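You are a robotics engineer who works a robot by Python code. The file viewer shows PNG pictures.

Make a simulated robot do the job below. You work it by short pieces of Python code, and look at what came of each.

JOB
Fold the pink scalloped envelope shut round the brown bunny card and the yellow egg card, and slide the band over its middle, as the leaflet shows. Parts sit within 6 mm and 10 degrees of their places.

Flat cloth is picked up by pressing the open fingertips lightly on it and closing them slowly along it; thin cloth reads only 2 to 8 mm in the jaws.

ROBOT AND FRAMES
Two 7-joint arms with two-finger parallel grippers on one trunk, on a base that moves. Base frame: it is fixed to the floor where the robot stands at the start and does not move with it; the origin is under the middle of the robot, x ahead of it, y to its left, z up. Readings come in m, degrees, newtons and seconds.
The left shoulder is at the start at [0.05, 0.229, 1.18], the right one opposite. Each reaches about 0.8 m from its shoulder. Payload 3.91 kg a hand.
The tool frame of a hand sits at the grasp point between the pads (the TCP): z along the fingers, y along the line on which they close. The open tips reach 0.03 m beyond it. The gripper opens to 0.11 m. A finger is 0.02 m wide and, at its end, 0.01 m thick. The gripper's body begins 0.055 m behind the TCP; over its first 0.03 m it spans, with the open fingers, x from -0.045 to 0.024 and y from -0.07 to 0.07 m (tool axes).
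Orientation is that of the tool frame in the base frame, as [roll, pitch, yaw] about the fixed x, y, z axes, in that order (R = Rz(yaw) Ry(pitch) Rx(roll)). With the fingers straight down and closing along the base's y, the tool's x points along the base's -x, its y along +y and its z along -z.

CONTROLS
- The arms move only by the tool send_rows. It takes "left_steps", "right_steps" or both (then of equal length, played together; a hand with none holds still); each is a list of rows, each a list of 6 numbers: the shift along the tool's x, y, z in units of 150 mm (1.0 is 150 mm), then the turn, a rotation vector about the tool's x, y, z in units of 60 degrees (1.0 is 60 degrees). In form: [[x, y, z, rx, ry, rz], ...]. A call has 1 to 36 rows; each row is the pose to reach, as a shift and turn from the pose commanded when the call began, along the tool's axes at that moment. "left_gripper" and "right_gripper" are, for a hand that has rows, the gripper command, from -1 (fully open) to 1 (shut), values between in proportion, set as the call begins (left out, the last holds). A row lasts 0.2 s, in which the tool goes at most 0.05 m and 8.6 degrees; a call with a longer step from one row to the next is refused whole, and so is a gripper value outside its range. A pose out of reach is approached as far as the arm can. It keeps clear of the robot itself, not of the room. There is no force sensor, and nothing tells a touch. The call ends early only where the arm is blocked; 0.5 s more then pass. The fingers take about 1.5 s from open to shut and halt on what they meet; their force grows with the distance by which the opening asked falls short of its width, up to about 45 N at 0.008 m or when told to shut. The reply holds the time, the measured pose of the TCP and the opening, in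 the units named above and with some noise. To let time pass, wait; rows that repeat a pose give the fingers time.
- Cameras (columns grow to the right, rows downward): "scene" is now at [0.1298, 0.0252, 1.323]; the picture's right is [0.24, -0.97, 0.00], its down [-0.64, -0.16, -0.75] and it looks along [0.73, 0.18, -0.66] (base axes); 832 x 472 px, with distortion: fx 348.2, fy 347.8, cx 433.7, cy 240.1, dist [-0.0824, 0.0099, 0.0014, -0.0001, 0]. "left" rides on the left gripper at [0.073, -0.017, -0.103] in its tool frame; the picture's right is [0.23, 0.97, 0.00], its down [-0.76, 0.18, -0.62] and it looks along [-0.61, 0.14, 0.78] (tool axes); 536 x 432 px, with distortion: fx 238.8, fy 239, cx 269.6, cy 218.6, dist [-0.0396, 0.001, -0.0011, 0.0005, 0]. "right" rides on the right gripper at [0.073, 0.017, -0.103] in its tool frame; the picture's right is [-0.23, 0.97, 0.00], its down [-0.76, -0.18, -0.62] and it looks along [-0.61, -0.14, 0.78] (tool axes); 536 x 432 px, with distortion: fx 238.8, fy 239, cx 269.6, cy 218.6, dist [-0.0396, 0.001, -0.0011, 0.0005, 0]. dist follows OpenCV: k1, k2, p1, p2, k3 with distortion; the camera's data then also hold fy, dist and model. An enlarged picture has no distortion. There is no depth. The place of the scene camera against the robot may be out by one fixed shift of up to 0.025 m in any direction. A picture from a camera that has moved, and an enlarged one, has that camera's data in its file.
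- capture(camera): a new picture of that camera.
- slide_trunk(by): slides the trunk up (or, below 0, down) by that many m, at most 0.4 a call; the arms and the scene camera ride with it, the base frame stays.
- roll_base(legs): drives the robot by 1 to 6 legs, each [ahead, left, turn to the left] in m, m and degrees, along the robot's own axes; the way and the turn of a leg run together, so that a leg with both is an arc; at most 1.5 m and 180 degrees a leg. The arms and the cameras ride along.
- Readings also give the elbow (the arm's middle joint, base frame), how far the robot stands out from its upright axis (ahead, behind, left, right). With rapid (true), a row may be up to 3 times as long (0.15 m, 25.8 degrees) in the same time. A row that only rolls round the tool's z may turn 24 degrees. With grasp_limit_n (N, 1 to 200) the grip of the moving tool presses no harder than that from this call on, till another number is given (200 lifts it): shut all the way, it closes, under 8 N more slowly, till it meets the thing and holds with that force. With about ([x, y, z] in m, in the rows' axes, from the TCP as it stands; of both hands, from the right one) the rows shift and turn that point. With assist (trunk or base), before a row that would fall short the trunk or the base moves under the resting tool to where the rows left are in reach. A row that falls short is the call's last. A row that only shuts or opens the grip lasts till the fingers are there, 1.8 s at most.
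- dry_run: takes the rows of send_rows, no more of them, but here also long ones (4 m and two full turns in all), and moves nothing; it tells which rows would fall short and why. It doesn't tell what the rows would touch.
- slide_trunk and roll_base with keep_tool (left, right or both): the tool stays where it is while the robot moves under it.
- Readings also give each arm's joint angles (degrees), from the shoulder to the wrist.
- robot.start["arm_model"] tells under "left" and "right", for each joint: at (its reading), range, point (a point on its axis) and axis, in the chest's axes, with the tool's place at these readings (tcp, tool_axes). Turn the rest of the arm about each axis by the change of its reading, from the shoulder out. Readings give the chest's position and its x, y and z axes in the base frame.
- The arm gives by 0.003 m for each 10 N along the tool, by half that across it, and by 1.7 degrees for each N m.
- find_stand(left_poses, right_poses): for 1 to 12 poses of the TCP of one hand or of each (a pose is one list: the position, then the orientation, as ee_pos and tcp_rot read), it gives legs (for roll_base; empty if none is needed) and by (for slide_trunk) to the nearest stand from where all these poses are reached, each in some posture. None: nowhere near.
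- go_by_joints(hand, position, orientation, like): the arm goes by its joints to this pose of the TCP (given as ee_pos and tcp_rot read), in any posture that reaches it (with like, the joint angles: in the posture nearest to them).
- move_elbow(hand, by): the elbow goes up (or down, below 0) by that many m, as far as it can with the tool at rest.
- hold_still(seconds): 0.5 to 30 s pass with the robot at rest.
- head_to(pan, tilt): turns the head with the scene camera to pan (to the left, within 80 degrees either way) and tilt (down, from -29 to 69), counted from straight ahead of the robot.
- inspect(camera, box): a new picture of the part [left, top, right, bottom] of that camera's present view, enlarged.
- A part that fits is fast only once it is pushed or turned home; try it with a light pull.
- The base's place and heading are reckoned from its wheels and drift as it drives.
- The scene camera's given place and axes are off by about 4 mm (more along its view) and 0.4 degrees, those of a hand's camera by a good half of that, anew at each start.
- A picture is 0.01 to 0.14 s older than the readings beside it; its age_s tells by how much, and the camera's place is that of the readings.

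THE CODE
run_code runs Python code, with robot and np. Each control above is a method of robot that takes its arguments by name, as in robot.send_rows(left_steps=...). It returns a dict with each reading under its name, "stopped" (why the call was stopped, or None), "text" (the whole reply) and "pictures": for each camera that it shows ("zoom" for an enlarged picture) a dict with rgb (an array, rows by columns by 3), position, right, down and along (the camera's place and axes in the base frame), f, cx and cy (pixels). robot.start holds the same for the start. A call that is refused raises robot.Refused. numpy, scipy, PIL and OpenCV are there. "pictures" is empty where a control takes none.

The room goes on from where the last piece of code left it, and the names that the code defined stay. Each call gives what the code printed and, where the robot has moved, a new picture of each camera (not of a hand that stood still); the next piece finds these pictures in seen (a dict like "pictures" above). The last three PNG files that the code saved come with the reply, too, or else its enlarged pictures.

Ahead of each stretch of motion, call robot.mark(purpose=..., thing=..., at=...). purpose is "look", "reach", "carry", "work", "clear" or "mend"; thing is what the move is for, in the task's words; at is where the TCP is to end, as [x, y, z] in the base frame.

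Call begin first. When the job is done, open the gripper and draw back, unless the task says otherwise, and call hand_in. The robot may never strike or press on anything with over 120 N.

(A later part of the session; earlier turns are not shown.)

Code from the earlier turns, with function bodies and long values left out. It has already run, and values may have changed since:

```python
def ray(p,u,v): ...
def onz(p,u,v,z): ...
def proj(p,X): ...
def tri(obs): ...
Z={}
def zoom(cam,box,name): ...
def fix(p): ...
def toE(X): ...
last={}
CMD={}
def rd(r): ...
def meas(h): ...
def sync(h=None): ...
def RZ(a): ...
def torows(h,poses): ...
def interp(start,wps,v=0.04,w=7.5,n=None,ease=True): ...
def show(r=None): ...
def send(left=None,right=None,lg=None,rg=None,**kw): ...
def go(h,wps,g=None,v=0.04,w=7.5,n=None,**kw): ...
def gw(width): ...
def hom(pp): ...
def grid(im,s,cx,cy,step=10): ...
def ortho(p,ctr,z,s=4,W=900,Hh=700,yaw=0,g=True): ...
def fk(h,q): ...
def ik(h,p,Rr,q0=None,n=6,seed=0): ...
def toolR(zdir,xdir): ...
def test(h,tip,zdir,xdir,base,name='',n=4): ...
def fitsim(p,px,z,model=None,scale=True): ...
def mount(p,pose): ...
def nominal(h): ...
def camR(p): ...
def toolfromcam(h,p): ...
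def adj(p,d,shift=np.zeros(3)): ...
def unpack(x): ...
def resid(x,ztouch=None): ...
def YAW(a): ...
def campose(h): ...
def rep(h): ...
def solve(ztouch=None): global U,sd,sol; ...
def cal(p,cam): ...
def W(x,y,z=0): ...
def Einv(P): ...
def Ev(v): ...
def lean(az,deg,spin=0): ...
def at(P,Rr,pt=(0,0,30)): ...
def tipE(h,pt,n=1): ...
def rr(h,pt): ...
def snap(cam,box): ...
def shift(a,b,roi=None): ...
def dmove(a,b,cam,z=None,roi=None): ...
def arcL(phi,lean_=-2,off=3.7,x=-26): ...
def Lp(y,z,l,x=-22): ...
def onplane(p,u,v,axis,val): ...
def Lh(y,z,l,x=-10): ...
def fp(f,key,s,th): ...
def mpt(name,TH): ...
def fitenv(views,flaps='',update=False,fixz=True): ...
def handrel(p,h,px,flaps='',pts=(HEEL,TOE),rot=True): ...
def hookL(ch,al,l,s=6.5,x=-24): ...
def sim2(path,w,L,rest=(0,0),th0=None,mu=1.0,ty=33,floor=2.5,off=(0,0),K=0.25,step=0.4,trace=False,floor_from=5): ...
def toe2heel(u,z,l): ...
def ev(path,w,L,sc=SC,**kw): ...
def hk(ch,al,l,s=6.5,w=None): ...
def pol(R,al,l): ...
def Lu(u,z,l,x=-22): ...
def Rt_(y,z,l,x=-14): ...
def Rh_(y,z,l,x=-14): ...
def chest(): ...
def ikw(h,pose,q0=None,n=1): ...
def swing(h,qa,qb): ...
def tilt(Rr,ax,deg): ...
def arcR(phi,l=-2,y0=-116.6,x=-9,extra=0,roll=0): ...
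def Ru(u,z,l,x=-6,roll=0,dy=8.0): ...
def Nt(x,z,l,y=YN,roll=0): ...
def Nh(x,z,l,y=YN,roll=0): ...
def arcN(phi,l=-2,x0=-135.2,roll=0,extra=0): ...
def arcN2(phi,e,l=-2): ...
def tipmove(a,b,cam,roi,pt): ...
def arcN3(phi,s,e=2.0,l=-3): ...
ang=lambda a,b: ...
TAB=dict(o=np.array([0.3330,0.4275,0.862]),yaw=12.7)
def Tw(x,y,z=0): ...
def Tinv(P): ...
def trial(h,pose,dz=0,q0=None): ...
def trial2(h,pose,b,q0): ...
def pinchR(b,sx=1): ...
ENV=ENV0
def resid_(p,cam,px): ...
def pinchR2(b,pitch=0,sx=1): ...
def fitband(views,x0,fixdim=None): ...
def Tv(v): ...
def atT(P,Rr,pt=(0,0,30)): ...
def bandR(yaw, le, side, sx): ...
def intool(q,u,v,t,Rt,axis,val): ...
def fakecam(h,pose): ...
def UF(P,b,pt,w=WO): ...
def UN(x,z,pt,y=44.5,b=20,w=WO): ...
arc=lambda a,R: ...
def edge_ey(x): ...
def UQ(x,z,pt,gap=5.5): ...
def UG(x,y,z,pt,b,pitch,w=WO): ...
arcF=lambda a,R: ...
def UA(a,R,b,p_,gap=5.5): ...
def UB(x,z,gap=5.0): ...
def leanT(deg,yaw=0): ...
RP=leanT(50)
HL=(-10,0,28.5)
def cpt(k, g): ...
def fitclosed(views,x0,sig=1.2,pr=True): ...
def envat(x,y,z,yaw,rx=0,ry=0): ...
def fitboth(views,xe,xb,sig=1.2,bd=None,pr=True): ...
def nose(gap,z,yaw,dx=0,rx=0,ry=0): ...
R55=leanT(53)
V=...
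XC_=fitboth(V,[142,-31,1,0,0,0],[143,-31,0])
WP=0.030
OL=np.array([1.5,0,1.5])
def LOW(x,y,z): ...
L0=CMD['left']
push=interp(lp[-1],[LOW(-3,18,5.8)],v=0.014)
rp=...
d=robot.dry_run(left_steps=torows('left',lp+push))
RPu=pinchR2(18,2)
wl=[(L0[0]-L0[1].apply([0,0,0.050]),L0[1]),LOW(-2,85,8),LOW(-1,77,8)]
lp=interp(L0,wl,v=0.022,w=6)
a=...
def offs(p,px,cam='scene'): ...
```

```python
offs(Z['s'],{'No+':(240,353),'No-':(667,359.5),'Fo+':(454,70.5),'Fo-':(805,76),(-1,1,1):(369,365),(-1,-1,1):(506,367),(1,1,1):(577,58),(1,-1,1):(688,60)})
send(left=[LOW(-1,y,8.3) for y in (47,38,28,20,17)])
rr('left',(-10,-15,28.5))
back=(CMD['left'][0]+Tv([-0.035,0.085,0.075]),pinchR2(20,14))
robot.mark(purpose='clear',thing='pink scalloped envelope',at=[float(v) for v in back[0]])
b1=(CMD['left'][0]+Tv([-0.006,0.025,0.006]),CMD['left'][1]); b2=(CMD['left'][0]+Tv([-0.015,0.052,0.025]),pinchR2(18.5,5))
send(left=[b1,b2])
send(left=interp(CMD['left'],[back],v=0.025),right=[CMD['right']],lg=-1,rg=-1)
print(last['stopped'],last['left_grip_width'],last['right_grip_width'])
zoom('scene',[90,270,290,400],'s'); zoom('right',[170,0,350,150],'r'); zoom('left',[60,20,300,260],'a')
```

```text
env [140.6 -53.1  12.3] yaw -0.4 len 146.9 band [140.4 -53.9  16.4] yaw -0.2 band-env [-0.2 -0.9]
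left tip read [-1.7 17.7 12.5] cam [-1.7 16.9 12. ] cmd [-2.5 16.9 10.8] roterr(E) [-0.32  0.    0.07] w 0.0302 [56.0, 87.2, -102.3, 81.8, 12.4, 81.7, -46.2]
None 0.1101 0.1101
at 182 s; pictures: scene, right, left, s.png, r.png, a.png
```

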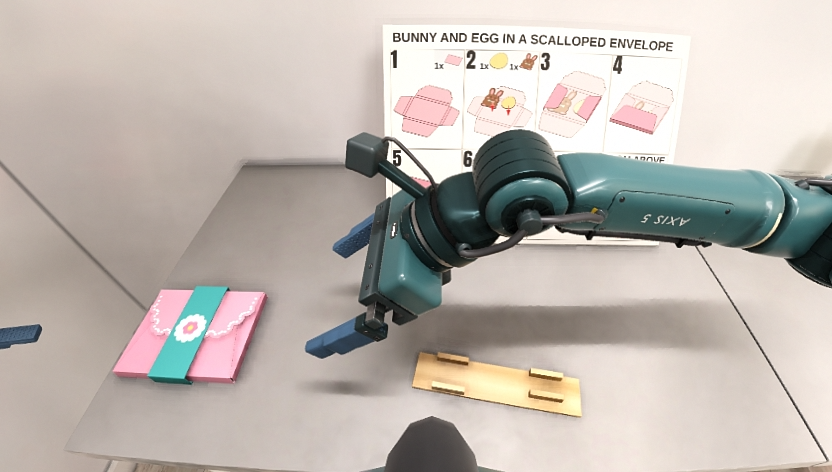

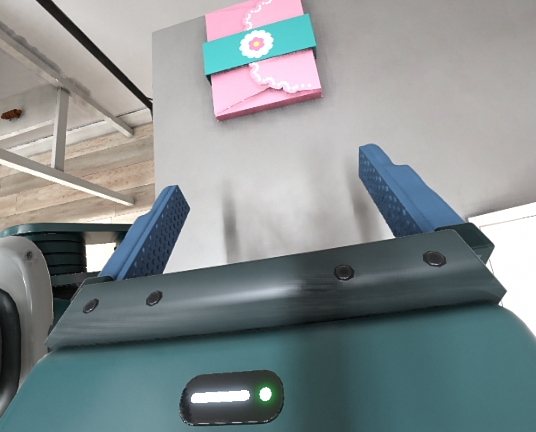

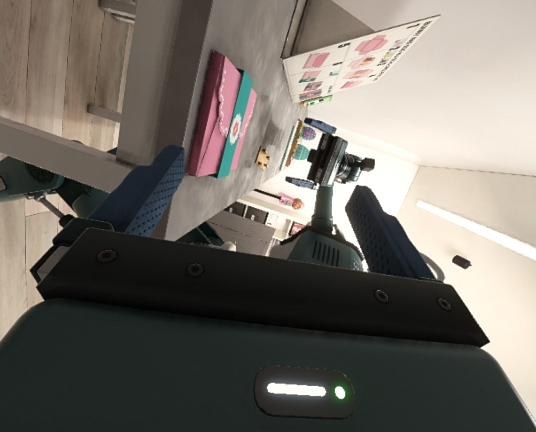

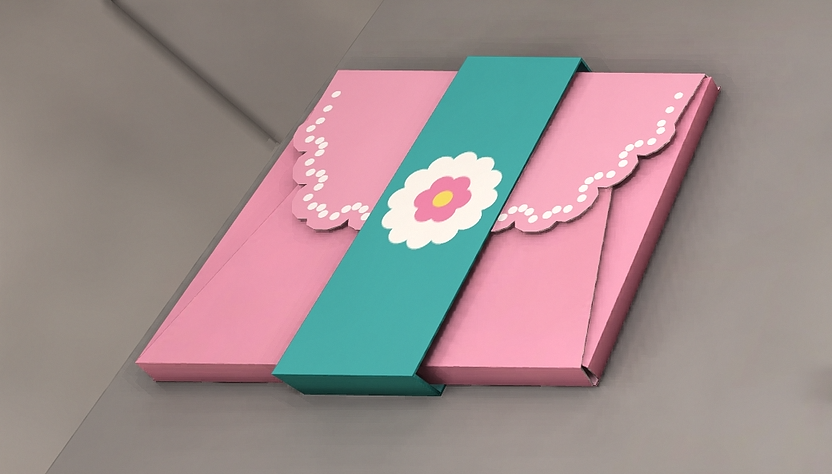

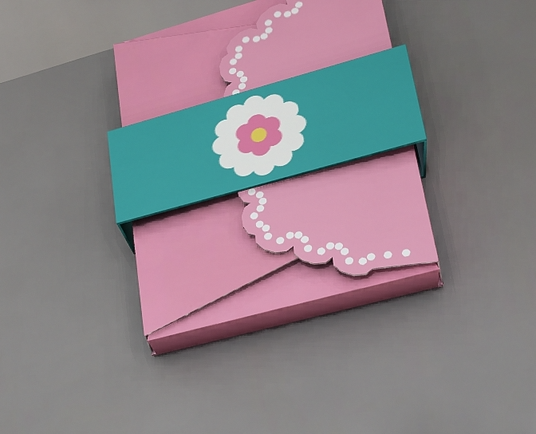

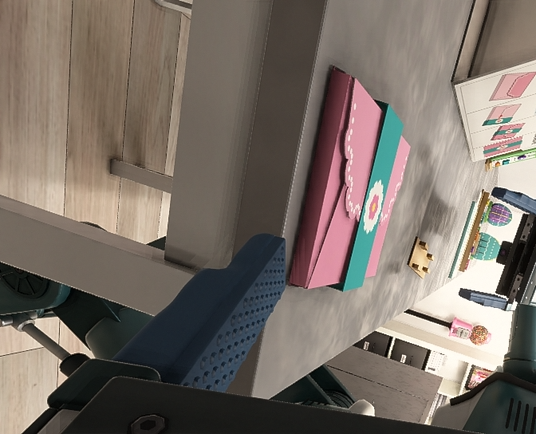

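```python
spx={'No+':(135,361.5),'No-':(581,367),'Fo+':(338,70),'Fo-':(705,73.5),(-1,1,1):(272,373.5),(-1,-1,1):(416,375.5),(1,1,1):(468,56),(1,-1,1):(583,58)}
offs(Z['s'],spx)
V=[(Z['s'],'scene',{**spx,'NL':(156,381),'NR':(595,387),'FR':(719,88),(-1,1,0):(305,393),(-1,-1,0):(442,395)}),
   (Z['r'],'right',{'No+':(114,43),'No-':(146,336),'NR':(155,357),'Fo-':(438,262),'FR':(442,286),(-1,1,1):(108,131),(-1,-1,1):(116,223),(1,1,1):(406,44),(1,-1,1):(426,141)}),
   (Z['a'],'left',{'FL':(331,66),'Fo+':(355,78),'NL':(289,285),'No+':(305,289)})]
x=fitboth(V,[140,-88,0.2,0,0,0],[140,-88,0]); print('band - envelope, mm',np.round(x[10:12]-x[:2],1),'deg',round(x[12]-x[5],1))
zoom('left',[180,35,270,190],'a2')
```

```text
env [140.  -88.3  12.3] yaw -0.1 len 147.5 band [139.8 -89.4  16.4] yaw -0.0 band-env [-0.2 -1.2]
env [142.19 -88.8   -0.53   0.51  -0.01  -0.05] g [11.86  1.62 13.39  2.06] band [141.7  -90.11  -0.23 124.99  46.22  17.33] cams [ 2.6  0.4 -1.3  0.1  1.3 -2.7 -2.7 -1.7 -1.2] rms 1.27
NR [-58.79 -72.37  -0.5 ]; No- [-57.17 -72.27  11.36]; FR [ 60.21 -72.01  -0.48]; Fo- [ 58.15 -71.94  12.91]; NL [-59.23  74.62   0.81]; FL [59.77 74.98  0.83]; 
band - envelope, mm [-0.5 -1.3] deg -0.2
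at 182 s; pictures: a2.png
```

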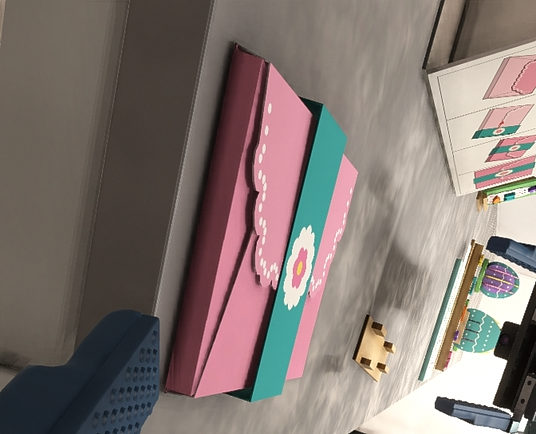

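Request:
hand_in()

```text
Handed in.
```

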